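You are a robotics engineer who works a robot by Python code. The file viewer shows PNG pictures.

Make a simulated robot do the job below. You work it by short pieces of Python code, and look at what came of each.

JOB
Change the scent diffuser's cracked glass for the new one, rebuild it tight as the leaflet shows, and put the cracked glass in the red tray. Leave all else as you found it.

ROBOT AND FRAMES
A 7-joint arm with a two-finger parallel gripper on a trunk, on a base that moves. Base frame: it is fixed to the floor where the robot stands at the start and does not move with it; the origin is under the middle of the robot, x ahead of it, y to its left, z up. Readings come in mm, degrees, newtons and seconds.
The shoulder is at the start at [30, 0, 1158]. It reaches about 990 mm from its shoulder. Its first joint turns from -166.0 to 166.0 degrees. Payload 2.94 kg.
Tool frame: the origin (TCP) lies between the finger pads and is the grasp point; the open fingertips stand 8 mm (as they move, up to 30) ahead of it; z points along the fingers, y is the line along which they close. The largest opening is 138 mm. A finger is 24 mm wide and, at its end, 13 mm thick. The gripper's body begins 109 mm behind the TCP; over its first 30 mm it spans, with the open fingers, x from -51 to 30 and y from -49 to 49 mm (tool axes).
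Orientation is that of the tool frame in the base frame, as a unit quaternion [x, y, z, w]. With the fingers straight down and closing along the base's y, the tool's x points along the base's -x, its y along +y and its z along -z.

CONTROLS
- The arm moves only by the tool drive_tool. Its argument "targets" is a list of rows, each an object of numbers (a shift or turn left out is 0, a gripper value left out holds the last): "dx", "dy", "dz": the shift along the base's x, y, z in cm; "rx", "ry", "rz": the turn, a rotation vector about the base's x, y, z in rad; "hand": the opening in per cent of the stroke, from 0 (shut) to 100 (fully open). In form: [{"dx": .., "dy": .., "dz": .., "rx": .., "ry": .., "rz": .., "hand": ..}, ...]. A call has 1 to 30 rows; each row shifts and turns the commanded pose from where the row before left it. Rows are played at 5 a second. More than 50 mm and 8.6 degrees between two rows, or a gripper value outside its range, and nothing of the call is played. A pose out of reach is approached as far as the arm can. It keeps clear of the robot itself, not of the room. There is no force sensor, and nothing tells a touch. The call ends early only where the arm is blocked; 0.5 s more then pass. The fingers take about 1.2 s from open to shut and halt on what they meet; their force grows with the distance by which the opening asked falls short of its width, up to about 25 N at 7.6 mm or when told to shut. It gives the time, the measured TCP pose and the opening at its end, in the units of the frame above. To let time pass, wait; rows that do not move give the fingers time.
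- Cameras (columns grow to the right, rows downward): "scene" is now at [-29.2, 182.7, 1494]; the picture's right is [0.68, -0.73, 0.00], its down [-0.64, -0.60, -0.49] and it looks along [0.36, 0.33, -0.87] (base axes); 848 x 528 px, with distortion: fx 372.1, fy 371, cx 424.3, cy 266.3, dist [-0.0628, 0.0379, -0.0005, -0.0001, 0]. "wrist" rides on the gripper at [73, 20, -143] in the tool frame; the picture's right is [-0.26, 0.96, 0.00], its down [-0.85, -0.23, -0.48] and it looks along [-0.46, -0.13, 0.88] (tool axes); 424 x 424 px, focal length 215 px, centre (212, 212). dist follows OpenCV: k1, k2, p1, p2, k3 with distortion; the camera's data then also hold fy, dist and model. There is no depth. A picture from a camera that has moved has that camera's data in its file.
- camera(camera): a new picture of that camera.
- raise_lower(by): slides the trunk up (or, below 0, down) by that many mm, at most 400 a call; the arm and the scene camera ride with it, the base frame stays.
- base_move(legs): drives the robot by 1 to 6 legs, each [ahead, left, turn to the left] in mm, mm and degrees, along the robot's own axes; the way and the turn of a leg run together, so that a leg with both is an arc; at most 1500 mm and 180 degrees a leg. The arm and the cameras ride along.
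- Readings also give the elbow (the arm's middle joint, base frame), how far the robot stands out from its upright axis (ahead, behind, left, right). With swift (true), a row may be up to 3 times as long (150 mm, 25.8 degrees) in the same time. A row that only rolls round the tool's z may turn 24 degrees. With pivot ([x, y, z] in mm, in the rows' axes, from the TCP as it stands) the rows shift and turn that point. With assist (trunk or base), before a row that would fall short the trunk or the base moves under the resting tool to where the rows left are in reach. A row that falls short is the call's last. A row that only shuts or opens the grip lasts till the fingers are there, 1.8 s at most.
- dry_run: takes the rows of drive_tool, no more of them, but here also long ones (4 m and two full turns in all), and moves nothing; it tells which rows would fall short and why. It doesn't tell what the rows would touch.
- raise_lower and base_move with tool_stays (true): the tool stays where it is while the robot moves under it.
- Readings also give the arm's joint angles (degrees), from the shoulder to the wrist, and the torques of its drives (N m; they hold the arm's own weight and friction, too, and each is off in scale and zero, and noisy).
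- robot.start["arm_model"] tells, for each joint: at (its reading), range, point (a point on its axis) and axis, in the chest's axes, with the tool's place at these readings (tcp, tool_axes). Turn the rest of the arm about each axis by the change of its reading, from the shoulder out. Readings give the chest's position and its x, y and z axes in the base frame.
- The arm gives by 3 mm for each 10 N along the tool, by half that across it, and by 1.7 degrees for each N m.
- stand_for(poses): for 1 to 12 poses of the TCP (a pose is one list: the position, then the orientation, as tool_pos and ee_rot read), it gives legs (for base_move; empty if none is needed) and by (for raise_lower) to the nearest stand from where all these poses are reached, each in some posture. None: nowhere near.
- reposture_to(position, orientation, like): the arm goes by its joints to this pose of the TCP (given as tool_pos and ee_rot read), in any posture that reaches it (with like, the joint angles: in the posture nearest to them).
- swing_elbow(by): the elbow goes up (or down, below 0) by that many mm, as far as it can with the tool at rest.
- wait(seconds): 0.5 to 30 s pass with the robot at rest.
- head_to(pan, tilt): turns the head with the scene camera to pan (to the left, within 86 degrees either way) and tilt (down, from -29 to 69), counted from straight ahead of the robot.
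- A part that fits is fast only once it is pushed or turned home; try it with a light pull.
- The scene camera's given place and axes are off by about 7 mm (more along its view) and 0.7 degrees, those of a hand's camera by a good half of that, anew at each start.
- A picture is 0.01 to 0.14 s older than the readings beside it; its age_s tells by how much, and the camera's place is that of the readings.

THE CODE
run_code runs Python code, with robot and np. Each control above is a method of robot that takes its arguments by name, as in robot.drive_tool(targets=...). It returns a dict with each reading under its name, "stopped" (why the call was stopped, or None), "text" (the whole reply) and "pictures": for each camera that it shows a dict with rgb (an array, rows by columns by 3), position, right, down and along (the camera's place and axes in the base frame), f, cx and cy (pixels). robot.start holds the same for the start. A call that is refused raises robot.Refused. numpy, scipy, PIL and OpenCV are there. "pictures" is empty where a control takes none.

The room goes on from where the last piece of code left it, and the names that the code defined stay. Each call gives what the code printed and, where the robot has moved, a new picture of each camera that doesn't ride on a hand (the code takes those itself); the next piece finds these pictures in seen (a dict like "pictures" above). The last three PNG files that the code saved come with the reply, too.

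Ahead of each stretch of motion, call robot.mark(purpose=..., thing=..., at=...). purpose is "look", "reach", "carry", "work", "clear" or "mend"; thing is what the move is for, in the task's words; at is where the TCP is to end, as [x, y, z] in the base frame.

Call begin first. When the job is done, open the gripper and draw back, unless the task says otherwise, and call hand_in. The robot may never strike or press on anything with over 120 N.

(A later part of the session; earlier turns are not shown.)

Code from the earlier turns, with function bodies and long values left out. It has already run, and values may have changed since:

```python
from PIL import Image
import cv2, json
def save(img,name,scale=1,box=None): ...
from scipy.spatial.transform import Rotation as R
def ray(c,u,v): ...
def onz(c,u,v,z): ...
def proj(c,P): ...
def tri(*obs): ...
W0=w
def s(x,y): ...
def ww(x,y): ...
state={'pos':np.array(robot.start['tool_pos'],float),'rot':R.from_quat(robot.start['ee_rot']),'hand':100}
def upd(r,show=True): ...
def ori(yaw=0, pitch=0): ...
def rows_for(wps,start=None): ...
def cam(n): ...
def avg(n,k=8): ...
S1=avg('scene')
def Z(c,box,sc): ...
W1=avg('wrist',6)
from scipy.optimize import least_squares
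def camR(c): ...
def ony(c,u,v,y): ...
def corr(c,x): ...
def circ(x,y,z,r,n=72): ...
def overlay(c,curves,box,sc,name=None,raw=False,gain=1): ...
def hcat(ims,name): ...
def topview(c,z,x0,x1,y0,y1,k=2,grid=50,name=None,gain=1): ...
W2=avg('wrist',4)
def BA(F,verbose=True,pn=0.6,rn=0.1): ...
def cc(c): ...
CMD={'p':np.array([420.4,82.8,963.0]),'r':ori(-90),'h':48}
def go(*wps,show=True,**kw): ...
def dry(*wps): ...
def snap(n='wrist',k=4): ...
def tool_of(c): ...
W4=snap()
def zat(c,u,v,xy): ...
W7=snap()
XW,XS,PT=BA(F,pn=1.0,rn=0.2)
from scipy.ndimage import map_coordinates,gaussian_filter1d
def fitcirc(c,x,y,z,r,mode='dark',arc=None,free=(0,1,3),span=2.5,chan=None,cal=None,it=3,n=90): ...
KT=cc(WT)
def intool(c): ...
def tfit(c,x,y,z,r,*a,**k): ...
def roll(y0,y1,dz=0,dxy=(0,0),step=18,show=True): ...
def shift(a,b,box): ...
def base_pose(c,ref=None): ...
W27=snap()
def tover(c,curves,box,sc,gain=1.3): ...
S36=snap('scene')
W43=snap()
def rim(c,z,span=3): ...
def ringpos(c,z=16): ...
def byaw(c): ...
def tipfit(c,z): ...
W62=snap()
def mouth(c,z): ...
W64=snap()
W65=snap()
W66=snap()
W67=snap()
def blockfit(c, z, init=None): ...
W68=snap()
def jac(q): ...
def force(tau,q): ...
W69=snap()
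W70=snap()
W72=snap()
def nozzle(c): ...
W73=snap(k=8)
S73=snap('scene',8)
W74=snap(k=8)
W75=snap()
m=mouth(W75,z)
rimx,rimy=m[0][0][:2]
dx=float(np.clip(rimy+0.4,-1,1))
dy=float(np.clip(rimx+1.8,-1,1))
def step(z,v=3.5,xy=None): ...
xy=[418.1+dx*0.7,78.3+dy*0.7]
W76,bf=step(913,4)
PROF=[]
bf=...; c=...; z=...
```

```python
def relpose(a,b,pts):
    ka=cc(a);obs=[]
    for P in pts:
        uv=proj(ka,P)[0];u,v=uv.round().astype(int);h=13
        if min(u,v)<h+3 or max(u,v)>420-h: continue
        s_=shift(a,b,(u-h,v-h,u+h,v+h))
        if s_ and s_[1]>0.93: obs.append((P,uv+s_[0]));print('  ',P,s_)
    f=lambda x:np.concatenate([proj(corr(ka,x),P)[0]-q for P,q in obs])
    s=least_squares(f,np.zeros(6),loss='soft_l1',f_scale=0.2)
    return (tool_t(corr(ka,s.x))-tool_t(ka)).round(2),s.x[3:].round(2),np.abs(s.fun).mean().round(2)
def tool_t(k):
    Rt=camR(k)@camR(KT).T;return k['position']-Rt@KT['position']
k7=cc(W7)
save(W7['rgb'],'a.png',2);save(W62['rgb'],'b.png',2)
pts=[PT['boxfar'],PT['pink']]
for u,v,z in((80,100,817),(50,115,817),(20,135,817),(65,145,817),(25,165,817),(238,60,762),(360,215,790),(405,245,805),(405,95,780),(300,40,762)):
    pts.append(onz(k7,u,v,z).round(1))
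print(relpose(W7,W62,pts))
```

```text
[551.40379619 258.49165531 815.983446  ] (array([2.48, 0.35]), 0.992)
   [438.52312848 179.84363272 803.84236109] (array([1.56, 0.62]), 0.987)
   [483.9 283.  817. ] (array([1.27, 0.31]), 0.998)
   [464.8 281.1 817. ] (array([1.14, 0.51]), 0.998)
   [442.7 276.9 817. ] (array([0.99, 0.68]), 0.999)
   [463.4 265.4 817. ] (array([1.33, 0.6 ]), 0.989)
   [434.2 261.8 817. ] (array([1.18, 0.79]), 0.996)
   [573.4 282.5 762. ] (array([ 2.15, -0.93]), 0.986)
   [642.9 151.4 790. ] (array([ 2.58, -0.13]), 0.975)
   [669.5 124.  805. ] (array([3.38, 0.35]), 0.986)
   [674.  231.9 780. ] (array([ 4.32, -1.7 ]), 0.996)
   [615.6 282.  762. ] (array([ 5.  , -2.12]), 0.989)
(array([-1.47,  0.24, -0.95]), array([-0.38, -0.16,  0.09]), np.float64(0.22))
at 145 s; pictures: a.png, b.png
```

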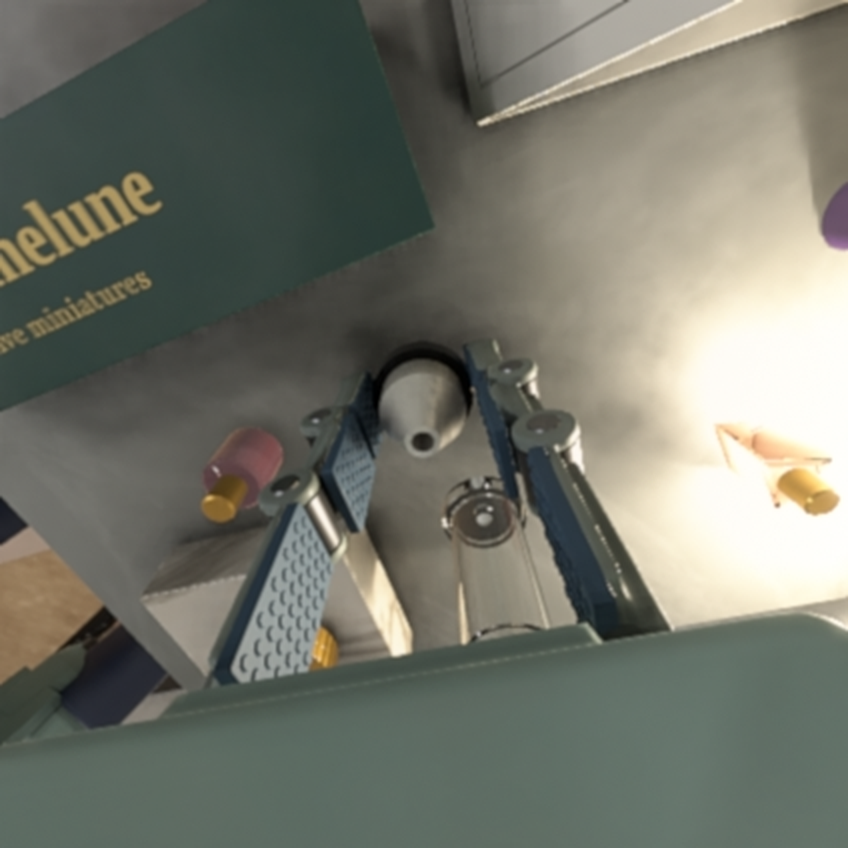

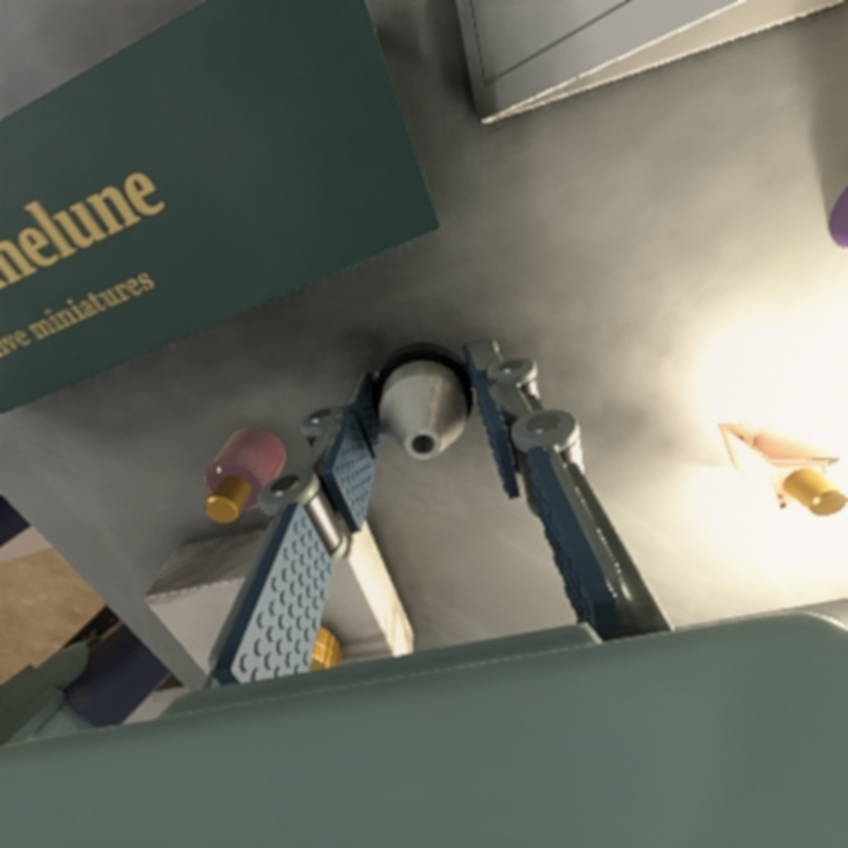

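```python
REF=PROF[4][0];kR=cc(REF)
save(REF['rgb'],'a.png',2.5)
tR=tool_t(kR);print(tR)
```

```text
[419.92729226  78.09903859 904.18176698]
at 145 s; pictures: a.png
```

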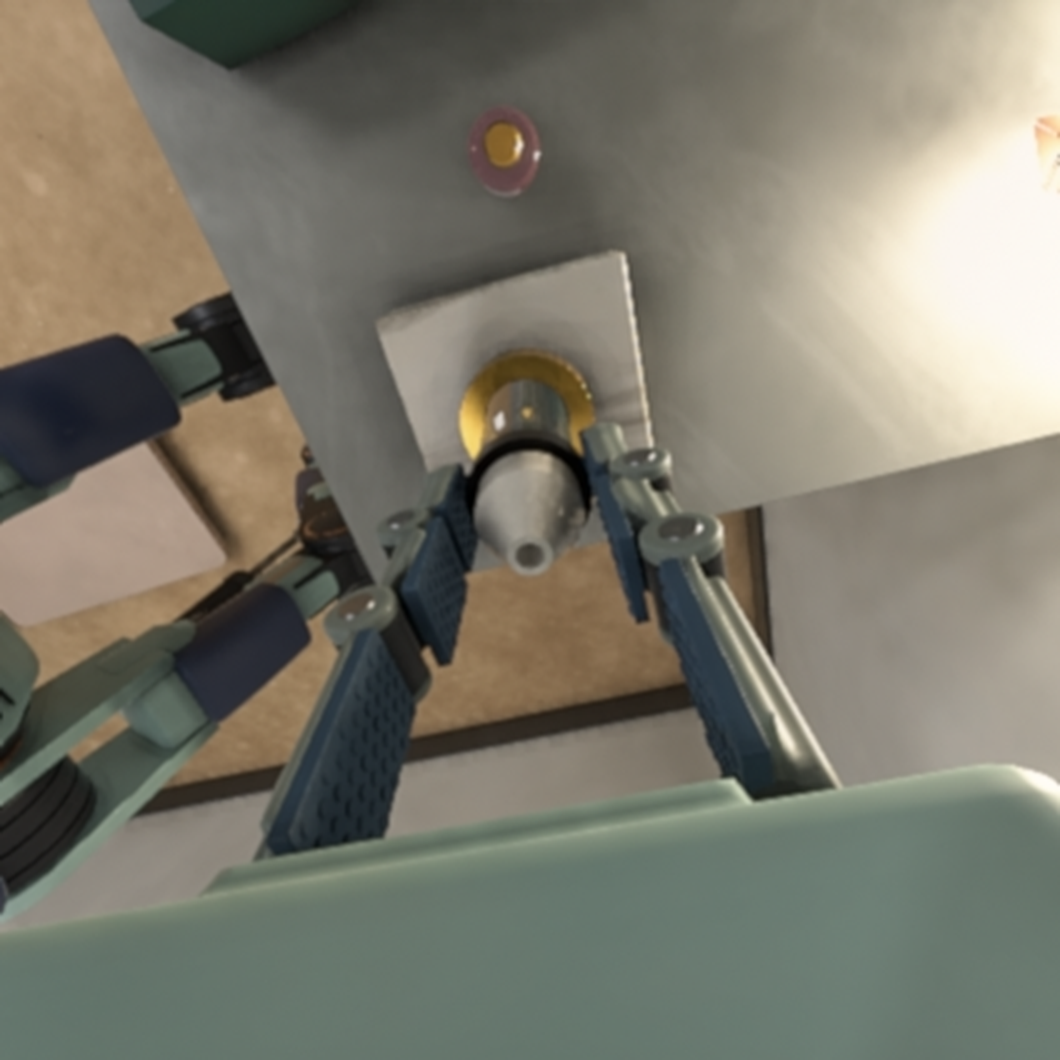

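```python
def prep(c):
    g=c['rgb'].astype(np.float32).mean(2);g=np.log(g+15)
    return cv2.GaussianBlur(g,(0,0),1.0)-cv2.GaussianBlur(g,(0,0),5)
def poly(pts):
    m=np.zeros((424,424),np.uint8);cv2.fillPoly(m,[(np.array(pts)/2.5).round().astype(np.int32)],1);return m>0
regs=[(poly([(90,15),(125,15),(235,245),(205,255)]),761),(poly([(275,400),(305,395),(320,430),(295,435)]),761),
(poly([(780,480),(1040,415),(1040,455),(790,520)]),761),(poly([(190,50),(230,85),(330,25),(300,12),(230,45)]),761),
(poly([(485,115),(525,115),(525,175),(485,175)]),803),(poly([(455,100),(480,100),(480,205),(455,205)]),790),(poly([(530,100),(555,100),(555,205),(530,205)]),790),
(poly([(10,20),(60,20),(170,270),(10,330)]),0),(poly([(480,600),(600,600),(660,730),(450,760)]),0),(poly([(20,470),(150,440),(240,560),(30,640)]),30),(poly([(150,330),(225,290),(245,400),(180,420)]),60)]
blk=[(poly([(360,315),(625,235),(650,300),(660,400),(615,400),(590,345),(520,330),(450,380),(440,450),(410,455)]),797)]
G0=prep(REF);gy,gx=np.gradient(G0);GM=np.hypot(gx,gy)
def samples(regs):
    Ps=[];I=[]
    for m,z in regs:
        vv,uu=np.nonzero(m&(GM>0.002));d=np.c_[(uu+.5-212)/kR['f'],(vv+.5-212)/kR['f'],np.ones(len(uu))]@camR(kR).T
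        Ps.append(kR['position']+d*((z-kR['position'][2])/d[:,2:3]));I.append(G0[vv,uu])
    return np.vstack(Ps),np.concatenate(I)
PA,IA=samples(regs);PB,IB=samples(blk)
def pj(k,P):
    X=(P-k['position'])@camR(k);return X[:,:2]/X[:,2:]*k['f']+212
def dense(c,dz0=0):
    G=prep(c)
    def f(x,P=PA,I=IA):
        uv=pj(corr(kR,x),P);return map_coordinates(G,[uv[:,1]-.5,uv[:,0]-.5],order=1,mode='nearest')-I
    x0=np.r_[camR(kR).T@[0,0,dz0],0,0,0]
    s=least_squares(f,x0,loss='soft_l1',f_scale=0.02,diff_step=None,x_scale=[1,1,1,.2,.2,.2],jac=lambda x:np.array([(f(x+e)-f(x-e))/(2*np.abs(e).sum()) for e in np.diag([.1,.1,.1,.02,.02,.02])]).T)
    k=corr(kR,s.x)
    fb=lambda t:f(s.x,PB+t,IB)
    sb=least_squares(fb,np.zeros(3),loss='soft_l1',f_scale=0.02,jac=lambda t:np.array([(fb(t+e)-fb(t-e))/.2 for e in np.eye(3)*.1]).T)
    return (tool_t(k)-tR).round(2),sb.x.round(2),round(float(np.std(s.fun)),4)
for n,cx,dz in [('W4',W4,2),('W66 902',W66,0),('W67 899',W67,0),('W68 908.8',W68,2),('W69 910.3',W69,3),('W70 911.5',W70,5),('W73 899.5',W73,0),('W74 909.4',W74,4)]+[('P%.1f'%z,p[0],d) for z,p,d in zip((909.5,907.5,905.5,903.5,901.5,899.5,897.5),PROF,(4,2,0,0,0,0,0))]+[('now 905.7',c,0)]:
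    print(n,*dense(cx,dz))
```

```text
W4 [0.5  2.01 0.93] [-0.3   1.15 -1.26] 0.0134
W66 902 [ 0.48 -0.02  0.82] [ 0.08 -0.01 -0.1 ] 0.0134
W67 899 [0.19 0.02 0.29] [ 0.01 -0.02  0.09] 0.011
W68 908.8 [ 0.73 -0.56  2.5 ] [ 0.14 -0.13  0.5 ] 0.0125
W69 910.3 [ 0.6  -0.81  3.18] [ 0.19 -0.23  0.6 ] 0.0131
W70 911.5 [ 0.4  -0.76  6.05] [ 0.04 -0.2   0.5 ] 0.0153
W73 899.5 [ 0.27 -0.06  0.14] [0.06 0.03 0.08] 0.0089
W74 909.4 [0.4  0.38 4.16] [-0.09  0.01  0.02] 0.0129
P909.5 [-0.62 -0.62  4.89] [-0.01 -0.21  0.46] 0.0172
P907.5 [-0.67 -0.48  2.44] [ 0.05 -0.11  0.47] 0.0132
P905.5 [ 0.1  -0.06  0.97] [ 0.   -0.02 -0.01] 0.0109
P903.5 [ 0.2  -0.01  0.13] [0.02 0.08 0.11] 0.0104
P901.5 [ 0. -0.  0.] [0. 0. 0.] 0.0
P899.5 [0.01 0.   0.04] [-0.    0.03  0.04] 0.003
P897.5 [ 0.13 -0.08  0.06] [0.04 0.   0.1 ] 0.0093
now 905.7 [-0.11 -0.89  1.31] [ 0.32 -0.18  0.66] 0.0119
at 145 s; pictures: none, as the robot has not moved
```

```python
def enh(c,box,sc,lo=60,hi=170):
    im=Image.fromarray(np.clip((c['rgb'].astype(float)-lo)/(hi-lo)*255,0,255).astype(np.uint8)).crop(box);return im.resize((im.width*sc,im.height*sc),Image.BICUBIC)
hcat([enh(x,(190,145,232,185),11) for x in(W67,W68,W69)],'a.png')
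hcat([enh(x,(190,145,232,185),11) for x in(W70,W74,c)],'b.png')
hcat([enh(x,(185,160,238,200),9,0,110) for x in(W67,W69,W70)],'c.png')
```

```text
at 145 s; pictures: a.png, b.png, c.png
```

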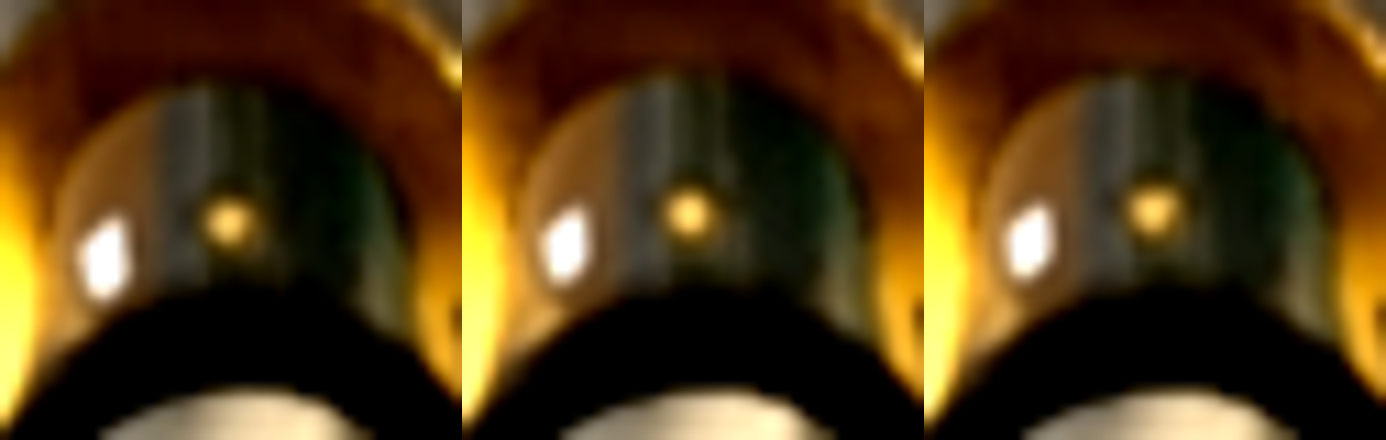

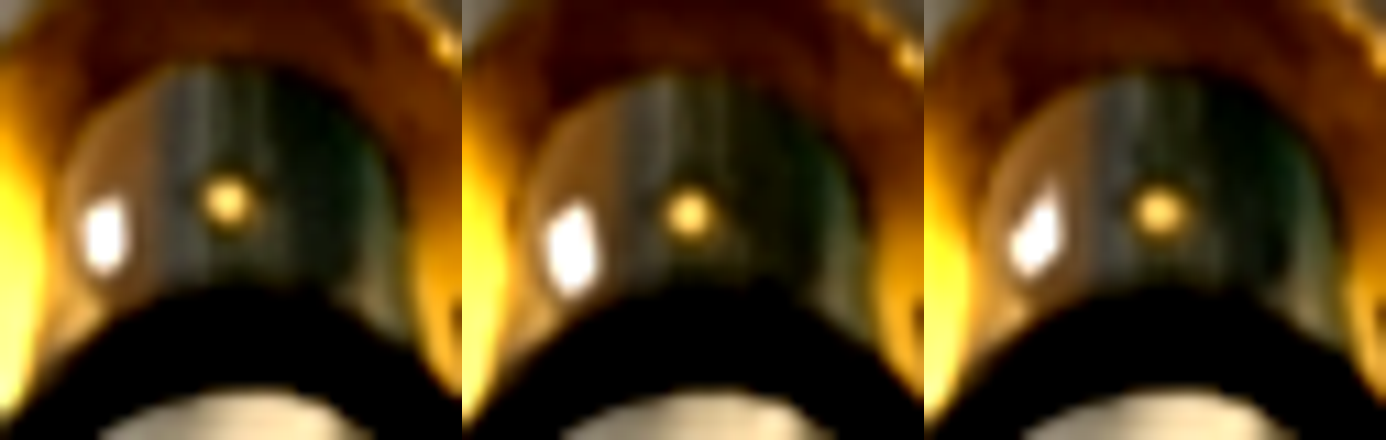

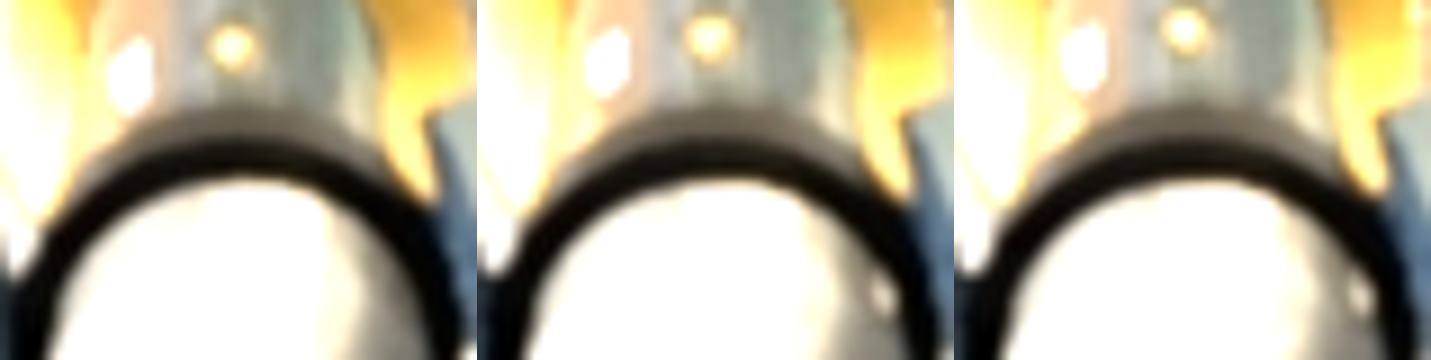

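```python
def dense2(c,dz0=0):
    G=prep(c)
    def f(x,P=PA,I=IA):
        uv=pj(corr(kR,x),P);return map_coordinates(G,[uv[:,1]-.5,uv[:,0]-.5],order=1,mode='nearest')-I
    x0=np.r_[camR(kR).T@[0,0,dz0],0,0,0]
    s=least_squares(f,x0,loss='soft_l1',f_scale=0.02,x_scale=[1,1,1,.2,.2,.2],jac=lambda x:np.array([(f(x+e)-f(x-e))/(2*np.abs(e).sum()) for e in np.diag([.1,.1,.1,.02,.02,.02])]).T)
    k=corr(kR,s.x);fb=lambda t:f(s.x,PB+[t[0],t[1],0],IB)
    sb=least_squares(fb,np.zeros(2),loss='soft_l1',f_scale=0.02,jac=lambda t:np.array([(fb(t+e)-fb(t-e))/.2 for e in np.eye(2)*.1]).T)
    Rt=camR(k)@camR(KT).T;R0=camR(kR)@camR(KT).T;t=tool_t(k)
    plug=t+Rt@[0,0,35]-(tR+R0@[0,0,35])
    return 'plug',plug.round(2),'block',sb.x.round(2),'tilt',np.degrees(R.from_matrix(Rt@R0.T).as_rotvec()).round(2)
for n,cx,dz in [('W64',W64,19),('W65',W65,8),('W66 902',W66,0),('W67 899',W67,0),('W68 908.8',W68,2),('W69 910.3',W69,3),('W70 911.5',W70,5),('W72',W72,8),('W73 899.5',W73,0),('W74 909.4',W74,4),('W76',W76,8)]+[('P%.1f'%z,p[0],d) for z,p,d in zip((909.5,907.5,905.5,903.5,901.5,899.5,897.5),PROF,(4,2,0,0,0,0,0))]+[('now 905.7',c,0)]:
    print(n,*dense2(cx,dz))
```

```text
W64 plug [-0.3   0.96 19.1 ] block [-0.17 -0.13] tilt [-0.24  0.51 -0.57]
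W65 plug [ 0.23 -0.35  8.63] block [ 0.13 -0.21] tilt [-0.1   0.46 -0.42]
W66 902 plug [ 0.12 -0.06  0.82] block [ 0.08 -0.01] tilt [-0.06  0.59 -0.4 ]
W67 899 plug [0.15 0.13 0.29] block [ 0.02 -0.03] tilt [0.17 0.06 0.02]
W68 908.8 plug [ 0.52 -0.43  2.5 ] block [ 0.15 -0.16] tilt [0.22 0.34 0.12]
W69 910.3 plug [ 0.43 -0.66  3.18] block [ 0.19 -0.25] tilt [0.25 0.28 0.14]
W70 911.5 plug [ 0.27 -0.68  6.05] block [ 0.05 -0.22] tilt [0.13 0.21 0.07]
W72 plug [-0.05 -0.28  8.82] block [ 0.15 -0.26] tilt [0.06 0.28 0.03]
W73 899.5 plug [ 0.19 -0.07  0.14] block [0.06 0.02] tilt [-0.02  0.14 -0.03]
W74 909.4 plug [0.27 0.4  4.16] block [-0.09  0.01] tilt [ 0.03  0.2  -0.03]
W76 plug [-0.9  -0.89  8.71] block [ 0.13 -0.35] tilt [0.1  0.24 0.07]
P909.5 plug [-0.74 -0.56  4.89] block [-0.   -0.23] tilt [0.1  0.21 0.06]
P907.5 plug [-0.8  -0.42  2.44] block [ 0.05 -0.14] tilt [0.08 0.21 0.05]
P905.5 plug [-0.03 -0.03  0.97] block [ 0.   -0.02] tilt [0.04 0.22 0.01]
P903.5 plug [0.12 0.02 0.13] block [0.02 0.08] tilt [0.05 0.13 0.01]
P901.5 plug [ 0. -0.  0.] block [0. 0.] tilt [-0. -0.  0.]
P899.5 plug [0.01 0.01 0.04] block [-0.    0.03] tilt [ 0.   -0.    0.01]
P897.5 plug [ 0.11 -0.05  0.06] block [ 0.04 -0.  ] tilt [0.06 0.04 0.03]
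now 905.7 plug [-0.23 -0.8   1.31] block [ 0.3 -0.2] tilt [0.15 0.19 0.06]
at 145 s; pictures: none, as the robot has not moved
```

```python
hcat([enh(W27,(0,215,75,290),9,0,110),enh(W43,(0,212,75,287),9,0,110)],'a.png')
hcat([enh(W0,(130,250,180,315),11,0,170),enh(S36,(452,310,482,342),20,0,120)],'b.png')
```

```text
at 145 s; pictures: a.png, b.png
```

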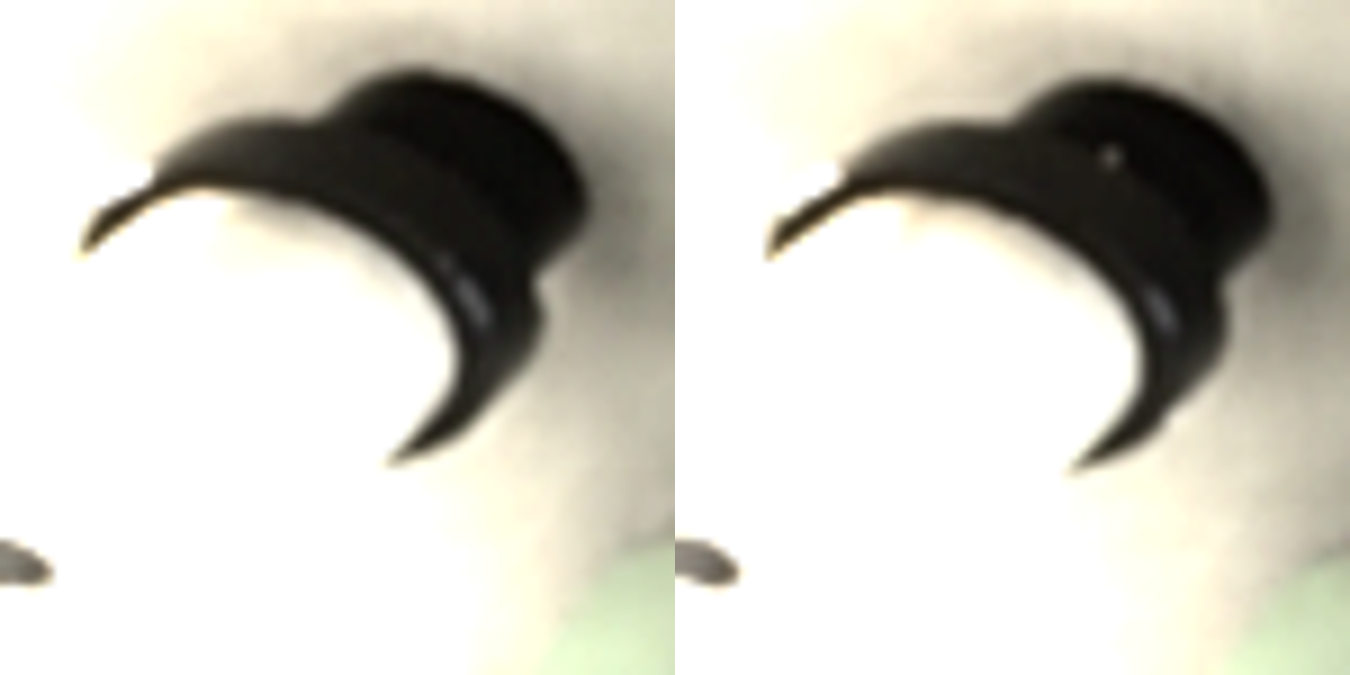

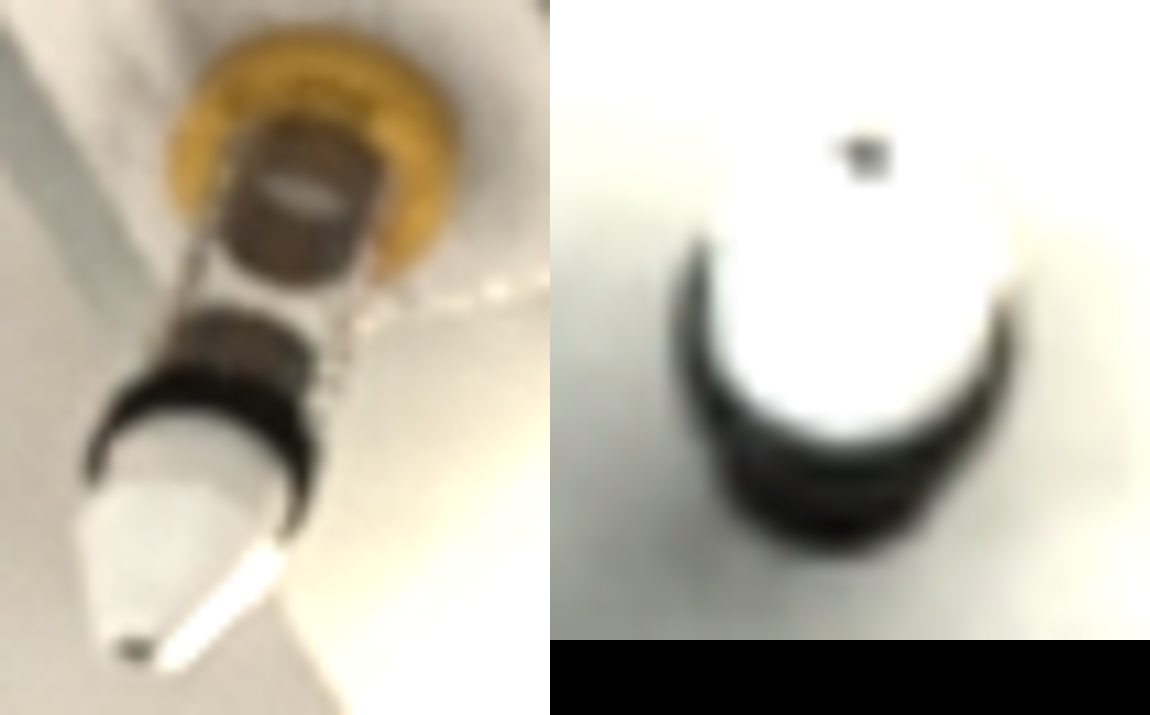

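```python
robot.mark(purpose='mend',thing="diffuser's black stopper with its nozzle",at=[419,78,904])
r=go(dict(p=[418.0,78.1,925],v=10),dict(p=[418.2,78.1,962],v=20),dict(p=[418.4,78.0,940],v=22),dict(p=[418.4,78.0,926],v=7),show=False)
W80=snap();bf=blockfit(W80,126.5);z=bf[2]-81.8;m=mouth(W80,z);print(bf,z,m,dense2(W80,21))
```

```text
cam in tool [  73.    18.9 -142.2] in cmd [  73.6   21.2 -140. ]
[  3.01  -0.43 126.04   1.89] 44.24000000000001 ((array([-0.38, -1.49, 44.24, 16.65]), 0.12, 23), (array([  2.24,  -0.43, 112.74,  29.3 ]), 0.2, 25), array([  2.54,  -0.33, 121.24])) ('plug', array([ 1.24, -1.11, 20.67]), 'block', array([ 0.3 , -0.37]), 'tilt', array([0.07, 0.38, 0.12]))
at 147 s; pictures: scene
```

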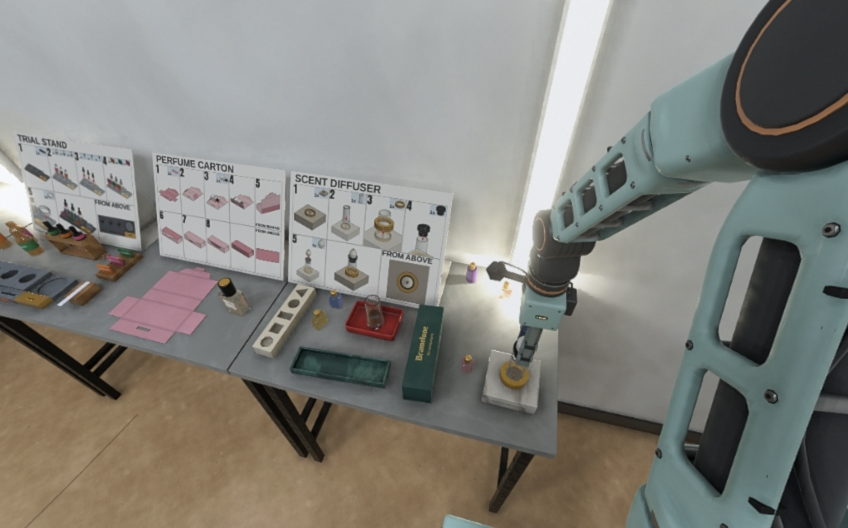

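```python
robot.mark(purpose='work',thing="diffuser's black stopper with its nozzle",at=[419,78,904])
def step2(z,v=3.5,xy=None):
    p=CMD['p'].copy();p[2]=z
    if xy is not None:p[:2]=xy
    r=go(dict(p=p,v=v),show=False);c=avg('wrist',6);d=dense2(c,max(0,z-904.7))
    print('cmd',z,'tcp',r['tool_pos'],*d,'stretch',round(z-904.7-d[1][2],2),'F',force(r['joint torques'],r['joint angles']))
    return c,d
go(dict(p=[417.8,78.6,923.5]),show=False)
c,d=step2(912,4)
if d[1][2]<11:
    c,d=step2(905.8,3.1)
    c,d=step2(897.5,2.8)
```

```text
cmd 912 tcp [418.9, 78.8, 911.4] plug [-0.01  0.06  7.31] block [ 0.01 -0.15] tilt [ 0.03  0.24 -0.01] stretch -0.01 F [-0.3 -0.   0.8]
cmd 905.8 tcp [420.1, 77.7, 904.7] plug [0.07 0.03 1.11] block [0.02 0.03] tilt [ 0.05  0.18 -0.01] stretch -0.01 F [ 0.1  0.1 -0.9]
cmd 897.5 tcp [419.5, 79.4, 904.1] plug [ 0.05  0.14 -0.38] block [-0.01  0.06] tilt [-0.02 -0.03 -0.03] stretch -6.82 F [-2.  -0.9 18. ]
at 150 s; pictures: scene
```

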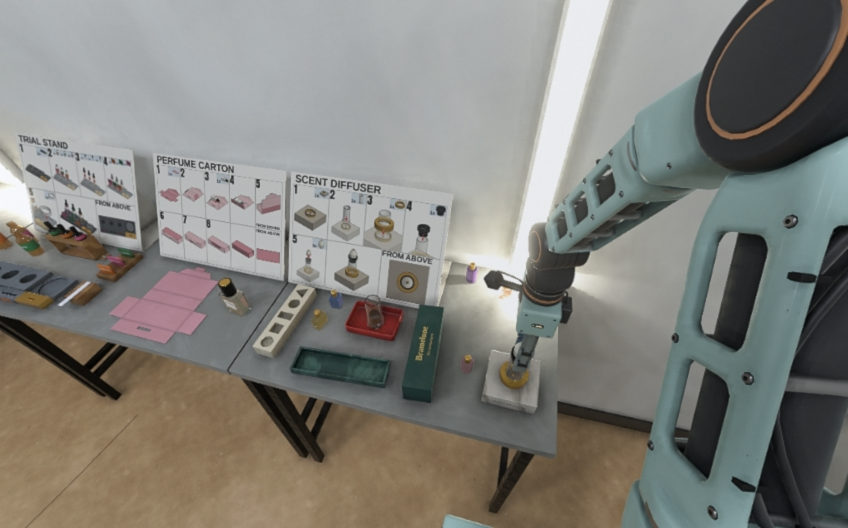

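```python
print(nozzle(c),nozzle(REF))
c,d=step2(894,1.8);print(nozzle(c))
c,d=step2(903.6,3.3);print(nozzle(c))
```

```text
(array([212.01, 222.22]), array([-2.06,  0.03]), array([-2.9 , -0.23]), array([-1.4 , -0.08, 16.16])) (array([211.64, 222.31]), array([-2.06, -0.22]), array([-2.84, -0.22]), array([-1.33, -0.01, 16.16]))
cmd 894 tcp [419.8, 78.0, 900.9] plug [ 0.21  0.12 -3.27] block [0.09 0.06] tilt [ 0.1  -0.05  0.06] stretch -7.43 F [-2.9  0.7 19.7]
(array([212.27, 224.52]), array([-3.78, -0.28]), array([-3.97, -0.67]), array([-2.79, -0.48, 16.45]))
cmd 903.6 tcp [419.0, 78.9, 901.3] plug [-0.06  0.26 -2.28] block [-0.03  0.04] tilt [ 0.03  0.13 -0.02] stretch 1.18 F [ 0.8 -0.  -1.6]
(array([212.49, 224.7 ]), array([-3.95, -0.18]), array([-4.01, -0.56]), array([-2.83, -0.47, 16.46]))
at 152 s; pictures: scene
```

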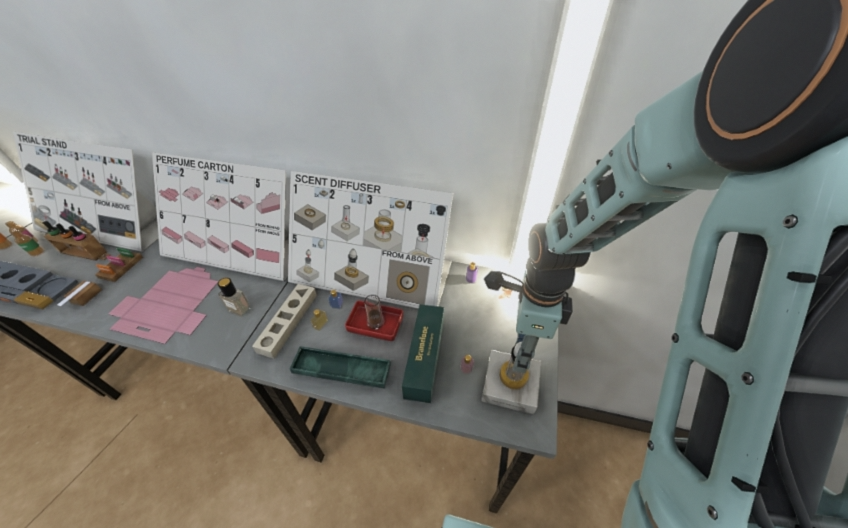

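```python
c,d=step2(904.7);print(nozzle(c))
```

```text
cmd 904.7 tcp [419.4, 78.5, 903.5] plug [-0.17  0.19 -1.22] block [-0.02  0.01] tilt [ 0.04  0.13 -0.02] stretch 1.22 F [ 0.2 -0.  -1. ]
(array([212.4 , 224.63]), array([-3.89, -0.22]), array([-3.98, -0.62]), array([-2.81, -0.48, 16.45]))
at 153 s; pictures: scene
```

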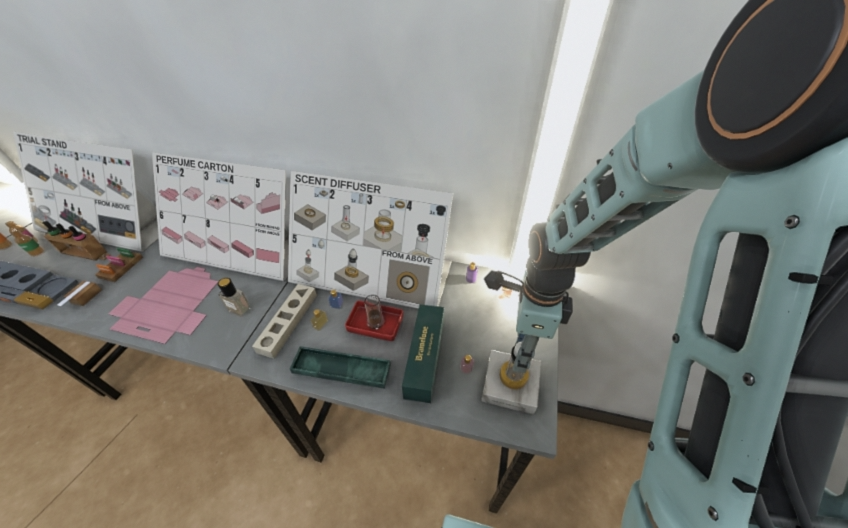

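```python
C_a=c;S_a=avg('scene',10)
c,d=step2(905.8);C_b=c
if d[1][2]<0.3:
    c,d=step2(906.6);C_c=c
S_b=avg('scene',10)
hcat([enh(x,(497,340,540,392),12,30,170) for x in(S73,S_a,S_b)],'c.png')
```

```text
cmd 905.8 tcp [419.5, 78.6, 905.4] plug [-0.19  0.1   0.78] block [-0.01  0.03] tilt [ 0.05  0.15 -0.02] stretch 0.32 F [ 0.3 -0.2 -0.8]
at 153 s; pictures: scene, c.png
```

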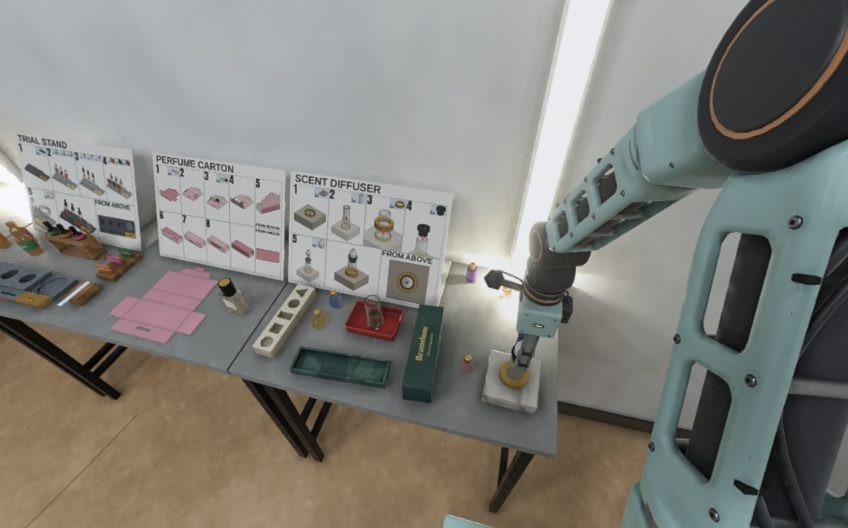

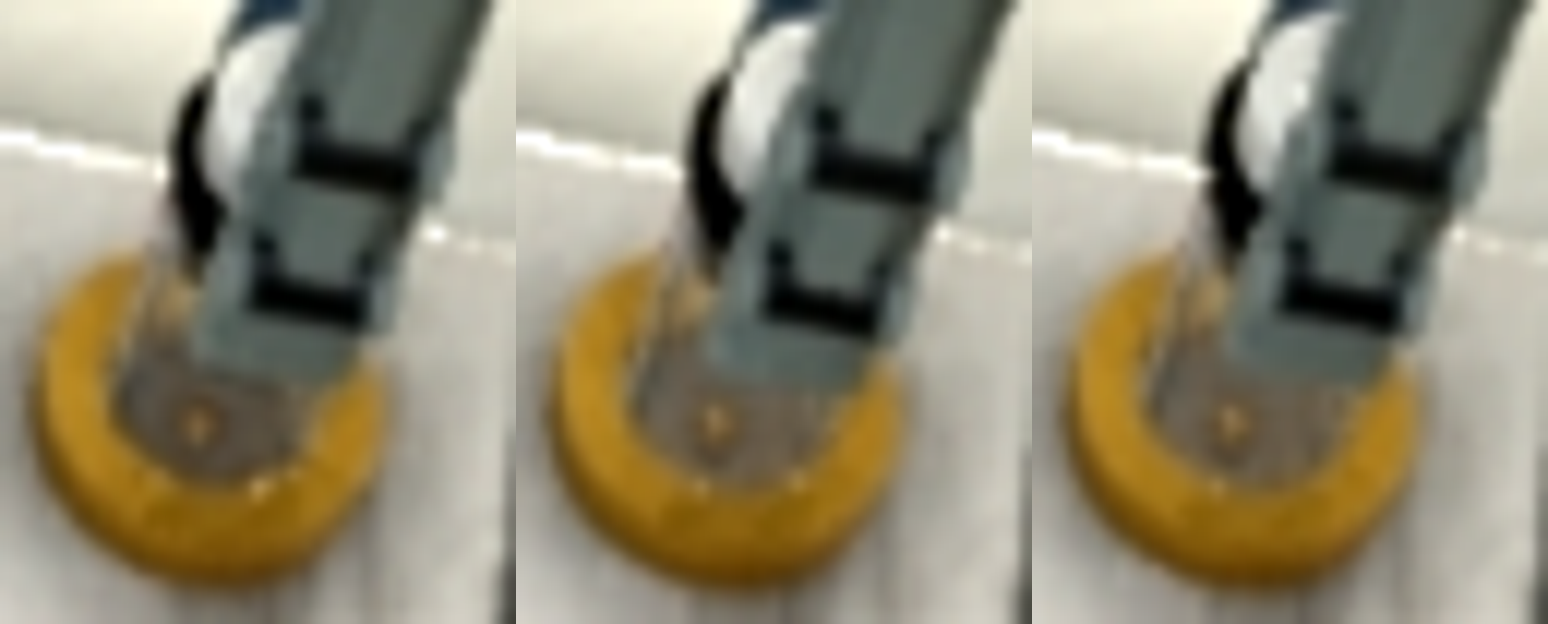

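```python
robot.mark(purpose='mend',thing="diffuser's black stopper with its nozzle",at=[419,78,901])
r=go(dict(p=[417.8,78.6,922],v=9),dict(p=[417.8,78.6,958],v=20),dict(p=[417.8,78.6,937],v=22),dict(p=[417.8,78.6,923],v=7),show=False)
W90=avg('wrist',6);d=dense2(W90,18);print(d,nozzle(W90))
off=d[1][:2]-d[3];xy=CMD['p'][:2]-np.clip(off*0.7,-1.2,1.2);print(off,xy)
robot.mark(purpose='work',thing="diffuser's black stopper with its nozzle",at=[419,78,901])
def step3(z,v=3.5):
    p=CMD['p'].copy();p[2]=z
    r=go(dict(p=p,v=v),show=False);c=avg('wrist',6);d=dense2(c,max(-3.3,z-904.7))
    print('cmd',z,'tcp',r['tool_pos'],*d,'stretch',round(z-904.7-d[1][2],2),'F',force(r['joint torques'],r['joint angles']))
    return c,d
go(dict(p=[*xy,920.5]),show=False)
c,d=step3(909,4)
if d[1][2]<7:
    c,d=step3(896,2.7);print(nozzle(c))
```

```text
('plug', array([ 0.03,  0.84, 16.22]), 'block', array([-0.08, -0.12]), 'tilt', array([ 0.04,  0.37, -0.06])) (array([211.5 , 224.91]), array([-3.93, -0.84]), array([-3.99, -0.68]), array([-2.79, -0.54, 16.44]))
[0.11 0.96] [417.723  77.928]
cmd 909 tcp [418.8, 78.7, 906.2] plug [ 0.21 -0.53  3.44] block [ 0.1 -0.2] tilt [0.12 0.22 0.04] stretch 0.86 F [ 0.2 -0.3 -1.3]
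cmd 896 tcp [419.7, 77.4, 901.0] plug [-0.05 -0.11 -3.61] block [0.07 0.09] tilt [-0.04  0.03 -0.07] stretch -5.09 F [-4.1 -0.6 20.5]
(array([211.35, 224.97]), array([-3.95, -0.95]), array([-4.05, -0.64]), array([-2.94, -0.53, 16.51]))
at 158 s; pictures: scene
```

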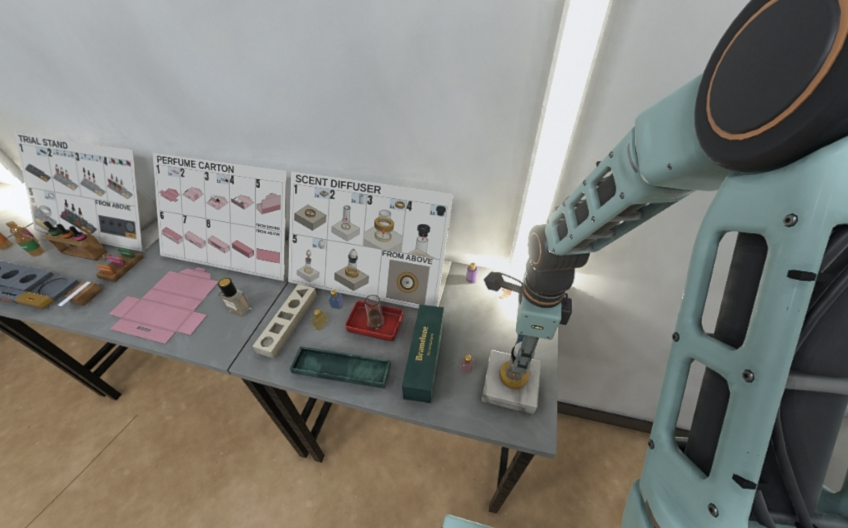

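```python
robot.mark(purpose='clear',thing="scent diffuser",at=[372,82,1030])
p=CMD['p'].copy()
r=go(dict(p=[p[0],p[1],899.8]),dict(h=45),show=False)
W91=snap();print(dense2(W91,-4),nozzle(W91))
r=go(dict(p=[p[0],p[1],965],h=55,v=25),show=False)
W92=snap()
r=go(dict(p=[400,80,1010],h=80),dict(p=[372,82,1030],h=100))
W93=snap();S93=snap('scene',8)
hcat([overlay(c_,[],(470,325,560,420),7,gain=1.2) for c_ in(S1,S93)],'c.png')
hcat([overlay(c_,[],(165,115,260,215),7) for c_ in(W2,W92)],'w.png')
hcat([overlay(c_,[],(240,260,560,430),2.4) for c_ in(S1,S93)],'a.png')
```

```text
cam in tool [  73.    20.7 -142. ] in cmd [  73.4   22.  -137.9]
('plug', array([ 1.06, -0.84, -7.66]), 'block', array([0.06, 0.12]), 'tilt', array([-0.03, -0.07, -0.01])) (array([217.84, 218.06]), array([-0.1 ,  4.47]), array([-4.46, -2.46]), array([-3.66, -2.34, 16.81]))
cam in tool [  73.1   21.4 -143.6] in cmd [  74.1   23.5 -142.9]
t 160.6 pos [374.4, 81.9, 1030.3] x [ 0.     1.    -0.004] z [ 0.007 -0.004 -1.   ] gap 137.8 stopped None
   q [-1.4, 5.9, 12.8, 126.6, -2.4, 47.3, 105.7] tau [-0.18, -9.27, 0.28, -5.99, 0.15, -0.01, -0.14]
   cmd [ 372.   82. 1030.] err [ 2.4 -0.1  0.3] [-0.2 -0.4 -0. ]
cam in tool [  72.4   21.1 -141.7] in cmd [  72.9   22.5 -141.8]
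at 161 s; pictures: scene, c.png, w.png, a.png
```

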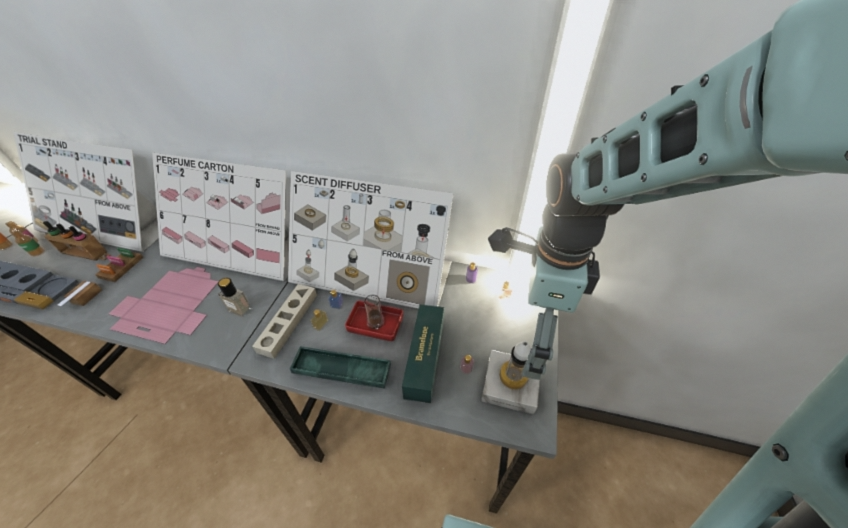

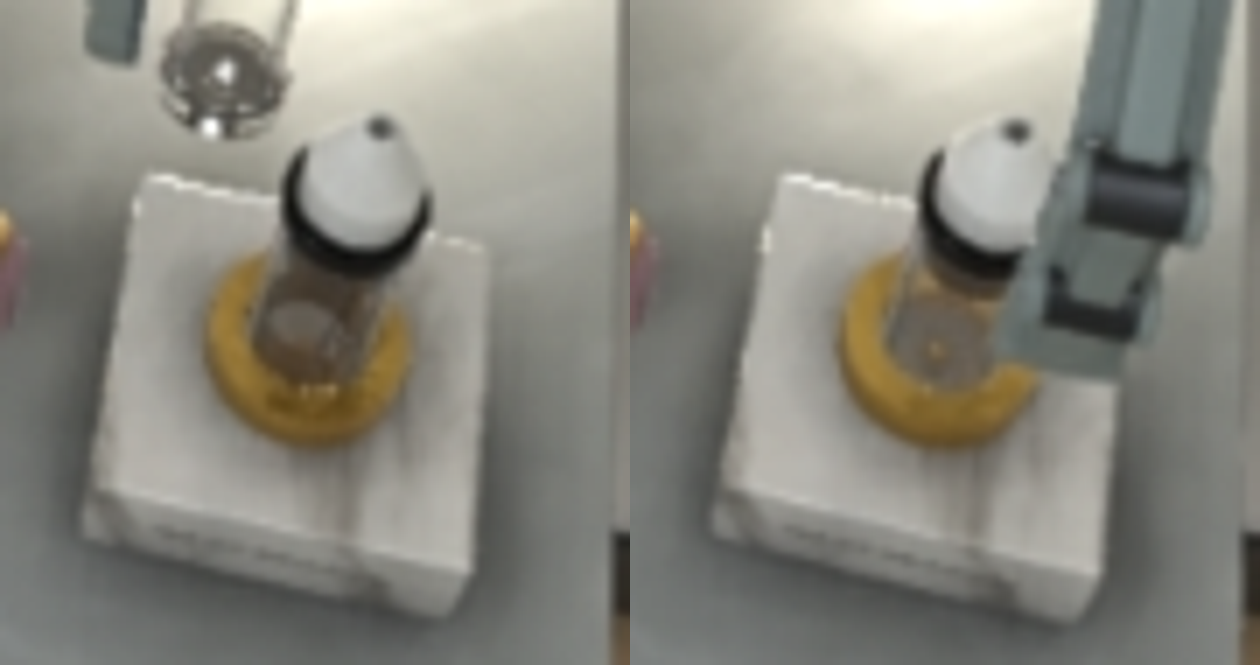

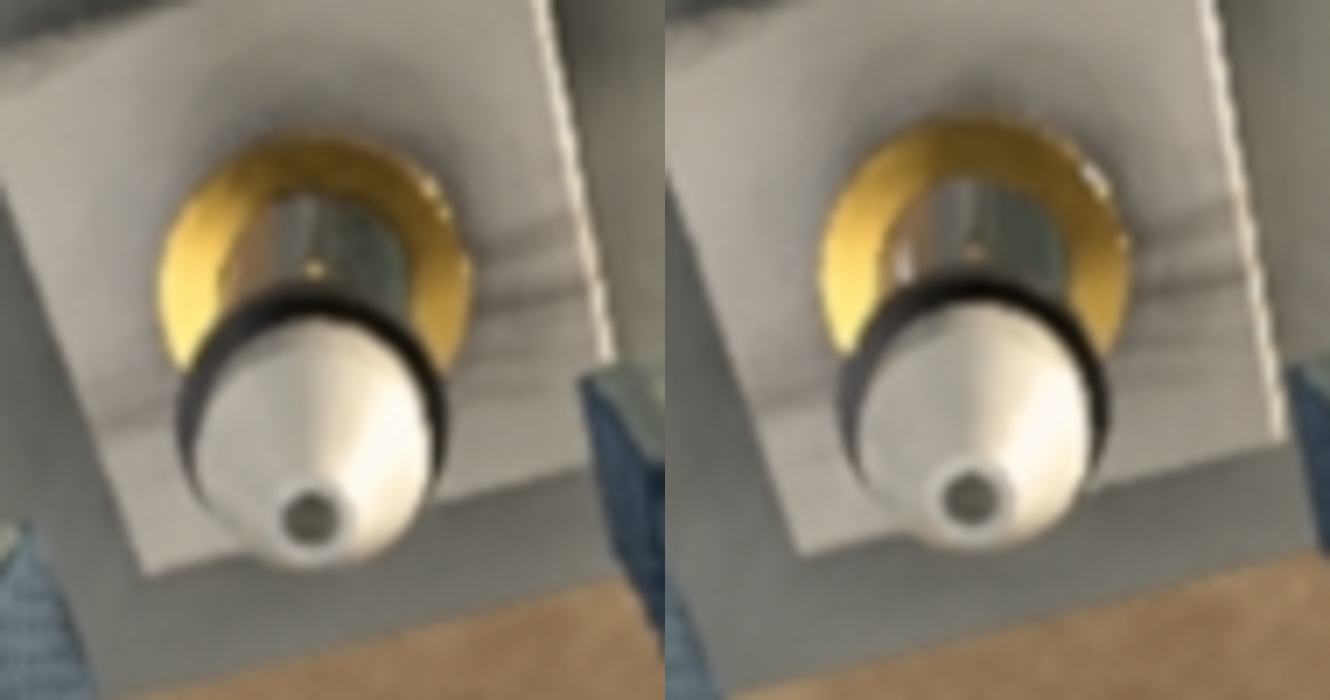

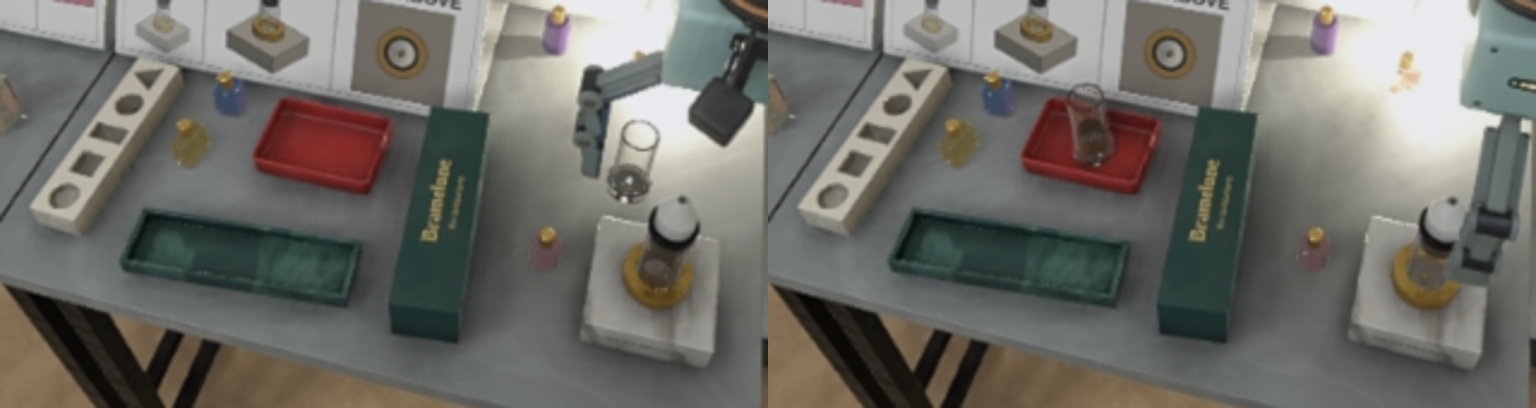

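```python
def blob(c,P,h=4):
    u,v=proj(cc(c),P)[0].round().astype(int);g=c['rgb'].astype(float).mean(2)
    w=g[v-h-2:v+h+3,u-h-2:u+h+3];j=np.unravel_index(cv2.GaussianBlur(w,(0,0),1.2)[2:-2,2:-2].argmin(),(2*h+1,2*h+1));v+=j[0]-h;u+=j[1]-h
    k=2 if 'dist' in c else 5
    w=g[v-k:v+k+1,u-k:u+k+1];w=np.clip((w.min()+0.5*(np.percentile(w,90)-w.min()))-w,0,None);yy,xx=np.mgrid[v-k:v+k+1,u-k:u+k+1]
    return cc(c),(w*xx).sum()/w.sum()+.5,(w*yy).sum()/w.sum()+.5
print('now',tri(blob(W92,[419.5,79,926]),blob(W93,[419.5,79,926],3),blob(S93,[419.5,79,926],2)))
print('start',tri(blob(W2,[420,81,926]),blob(W1,[420,81,926],3),blob(S1,[420,81,926],2)))
print('base',byaw(S93))
save(W93['rgb'],'w.png',2.5)
```

```text
now (array([419.9,  78.3, 925. ]), [0.6, 0.8, 0.4])
start (array([419.8,  80.5, 925.9]), [0.3, 0.6, 0.3])
base (-1.4, array([ 0.01, -0.16]), array([-0.01,  0.69]))
at 161 s; pictures: w.png
```

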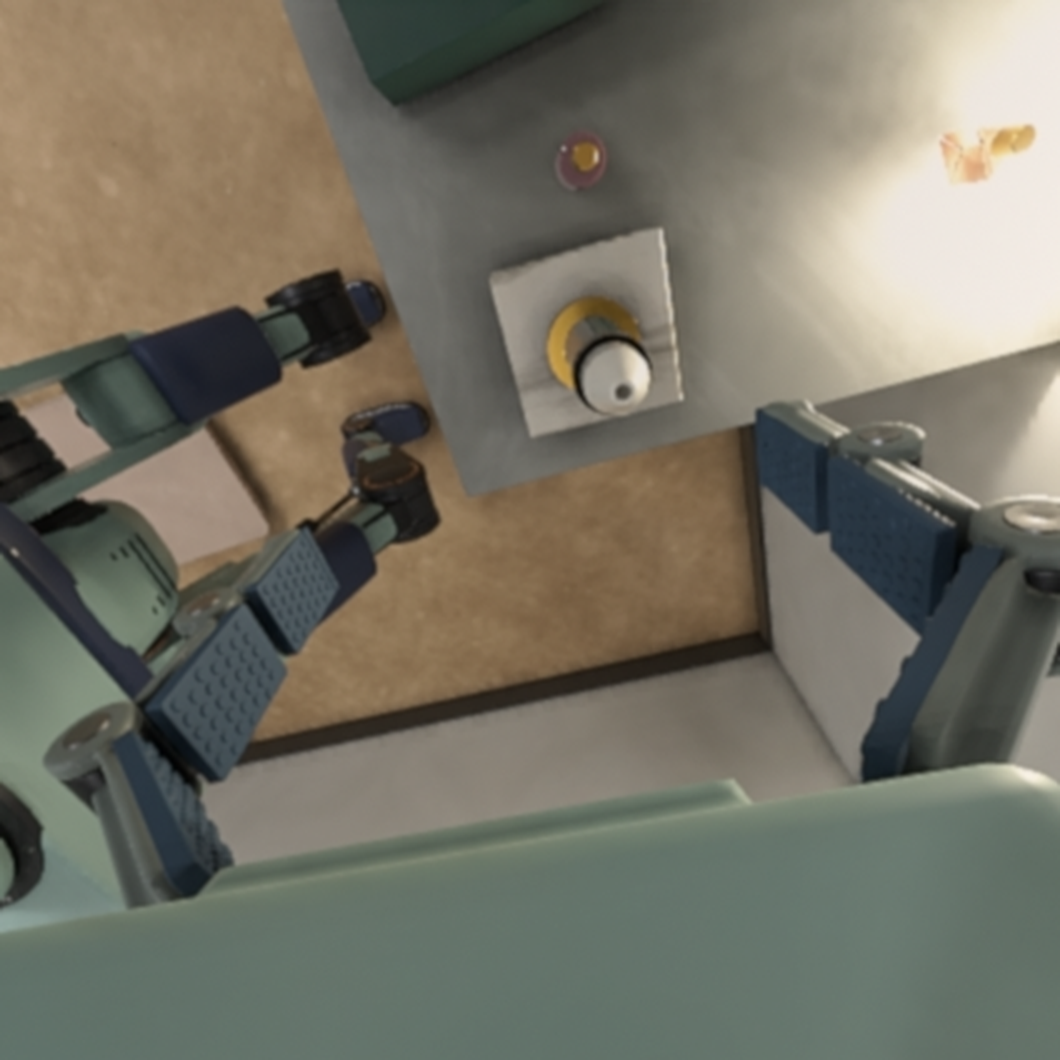

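Request:
hand_in()

```text
Handed in.
```

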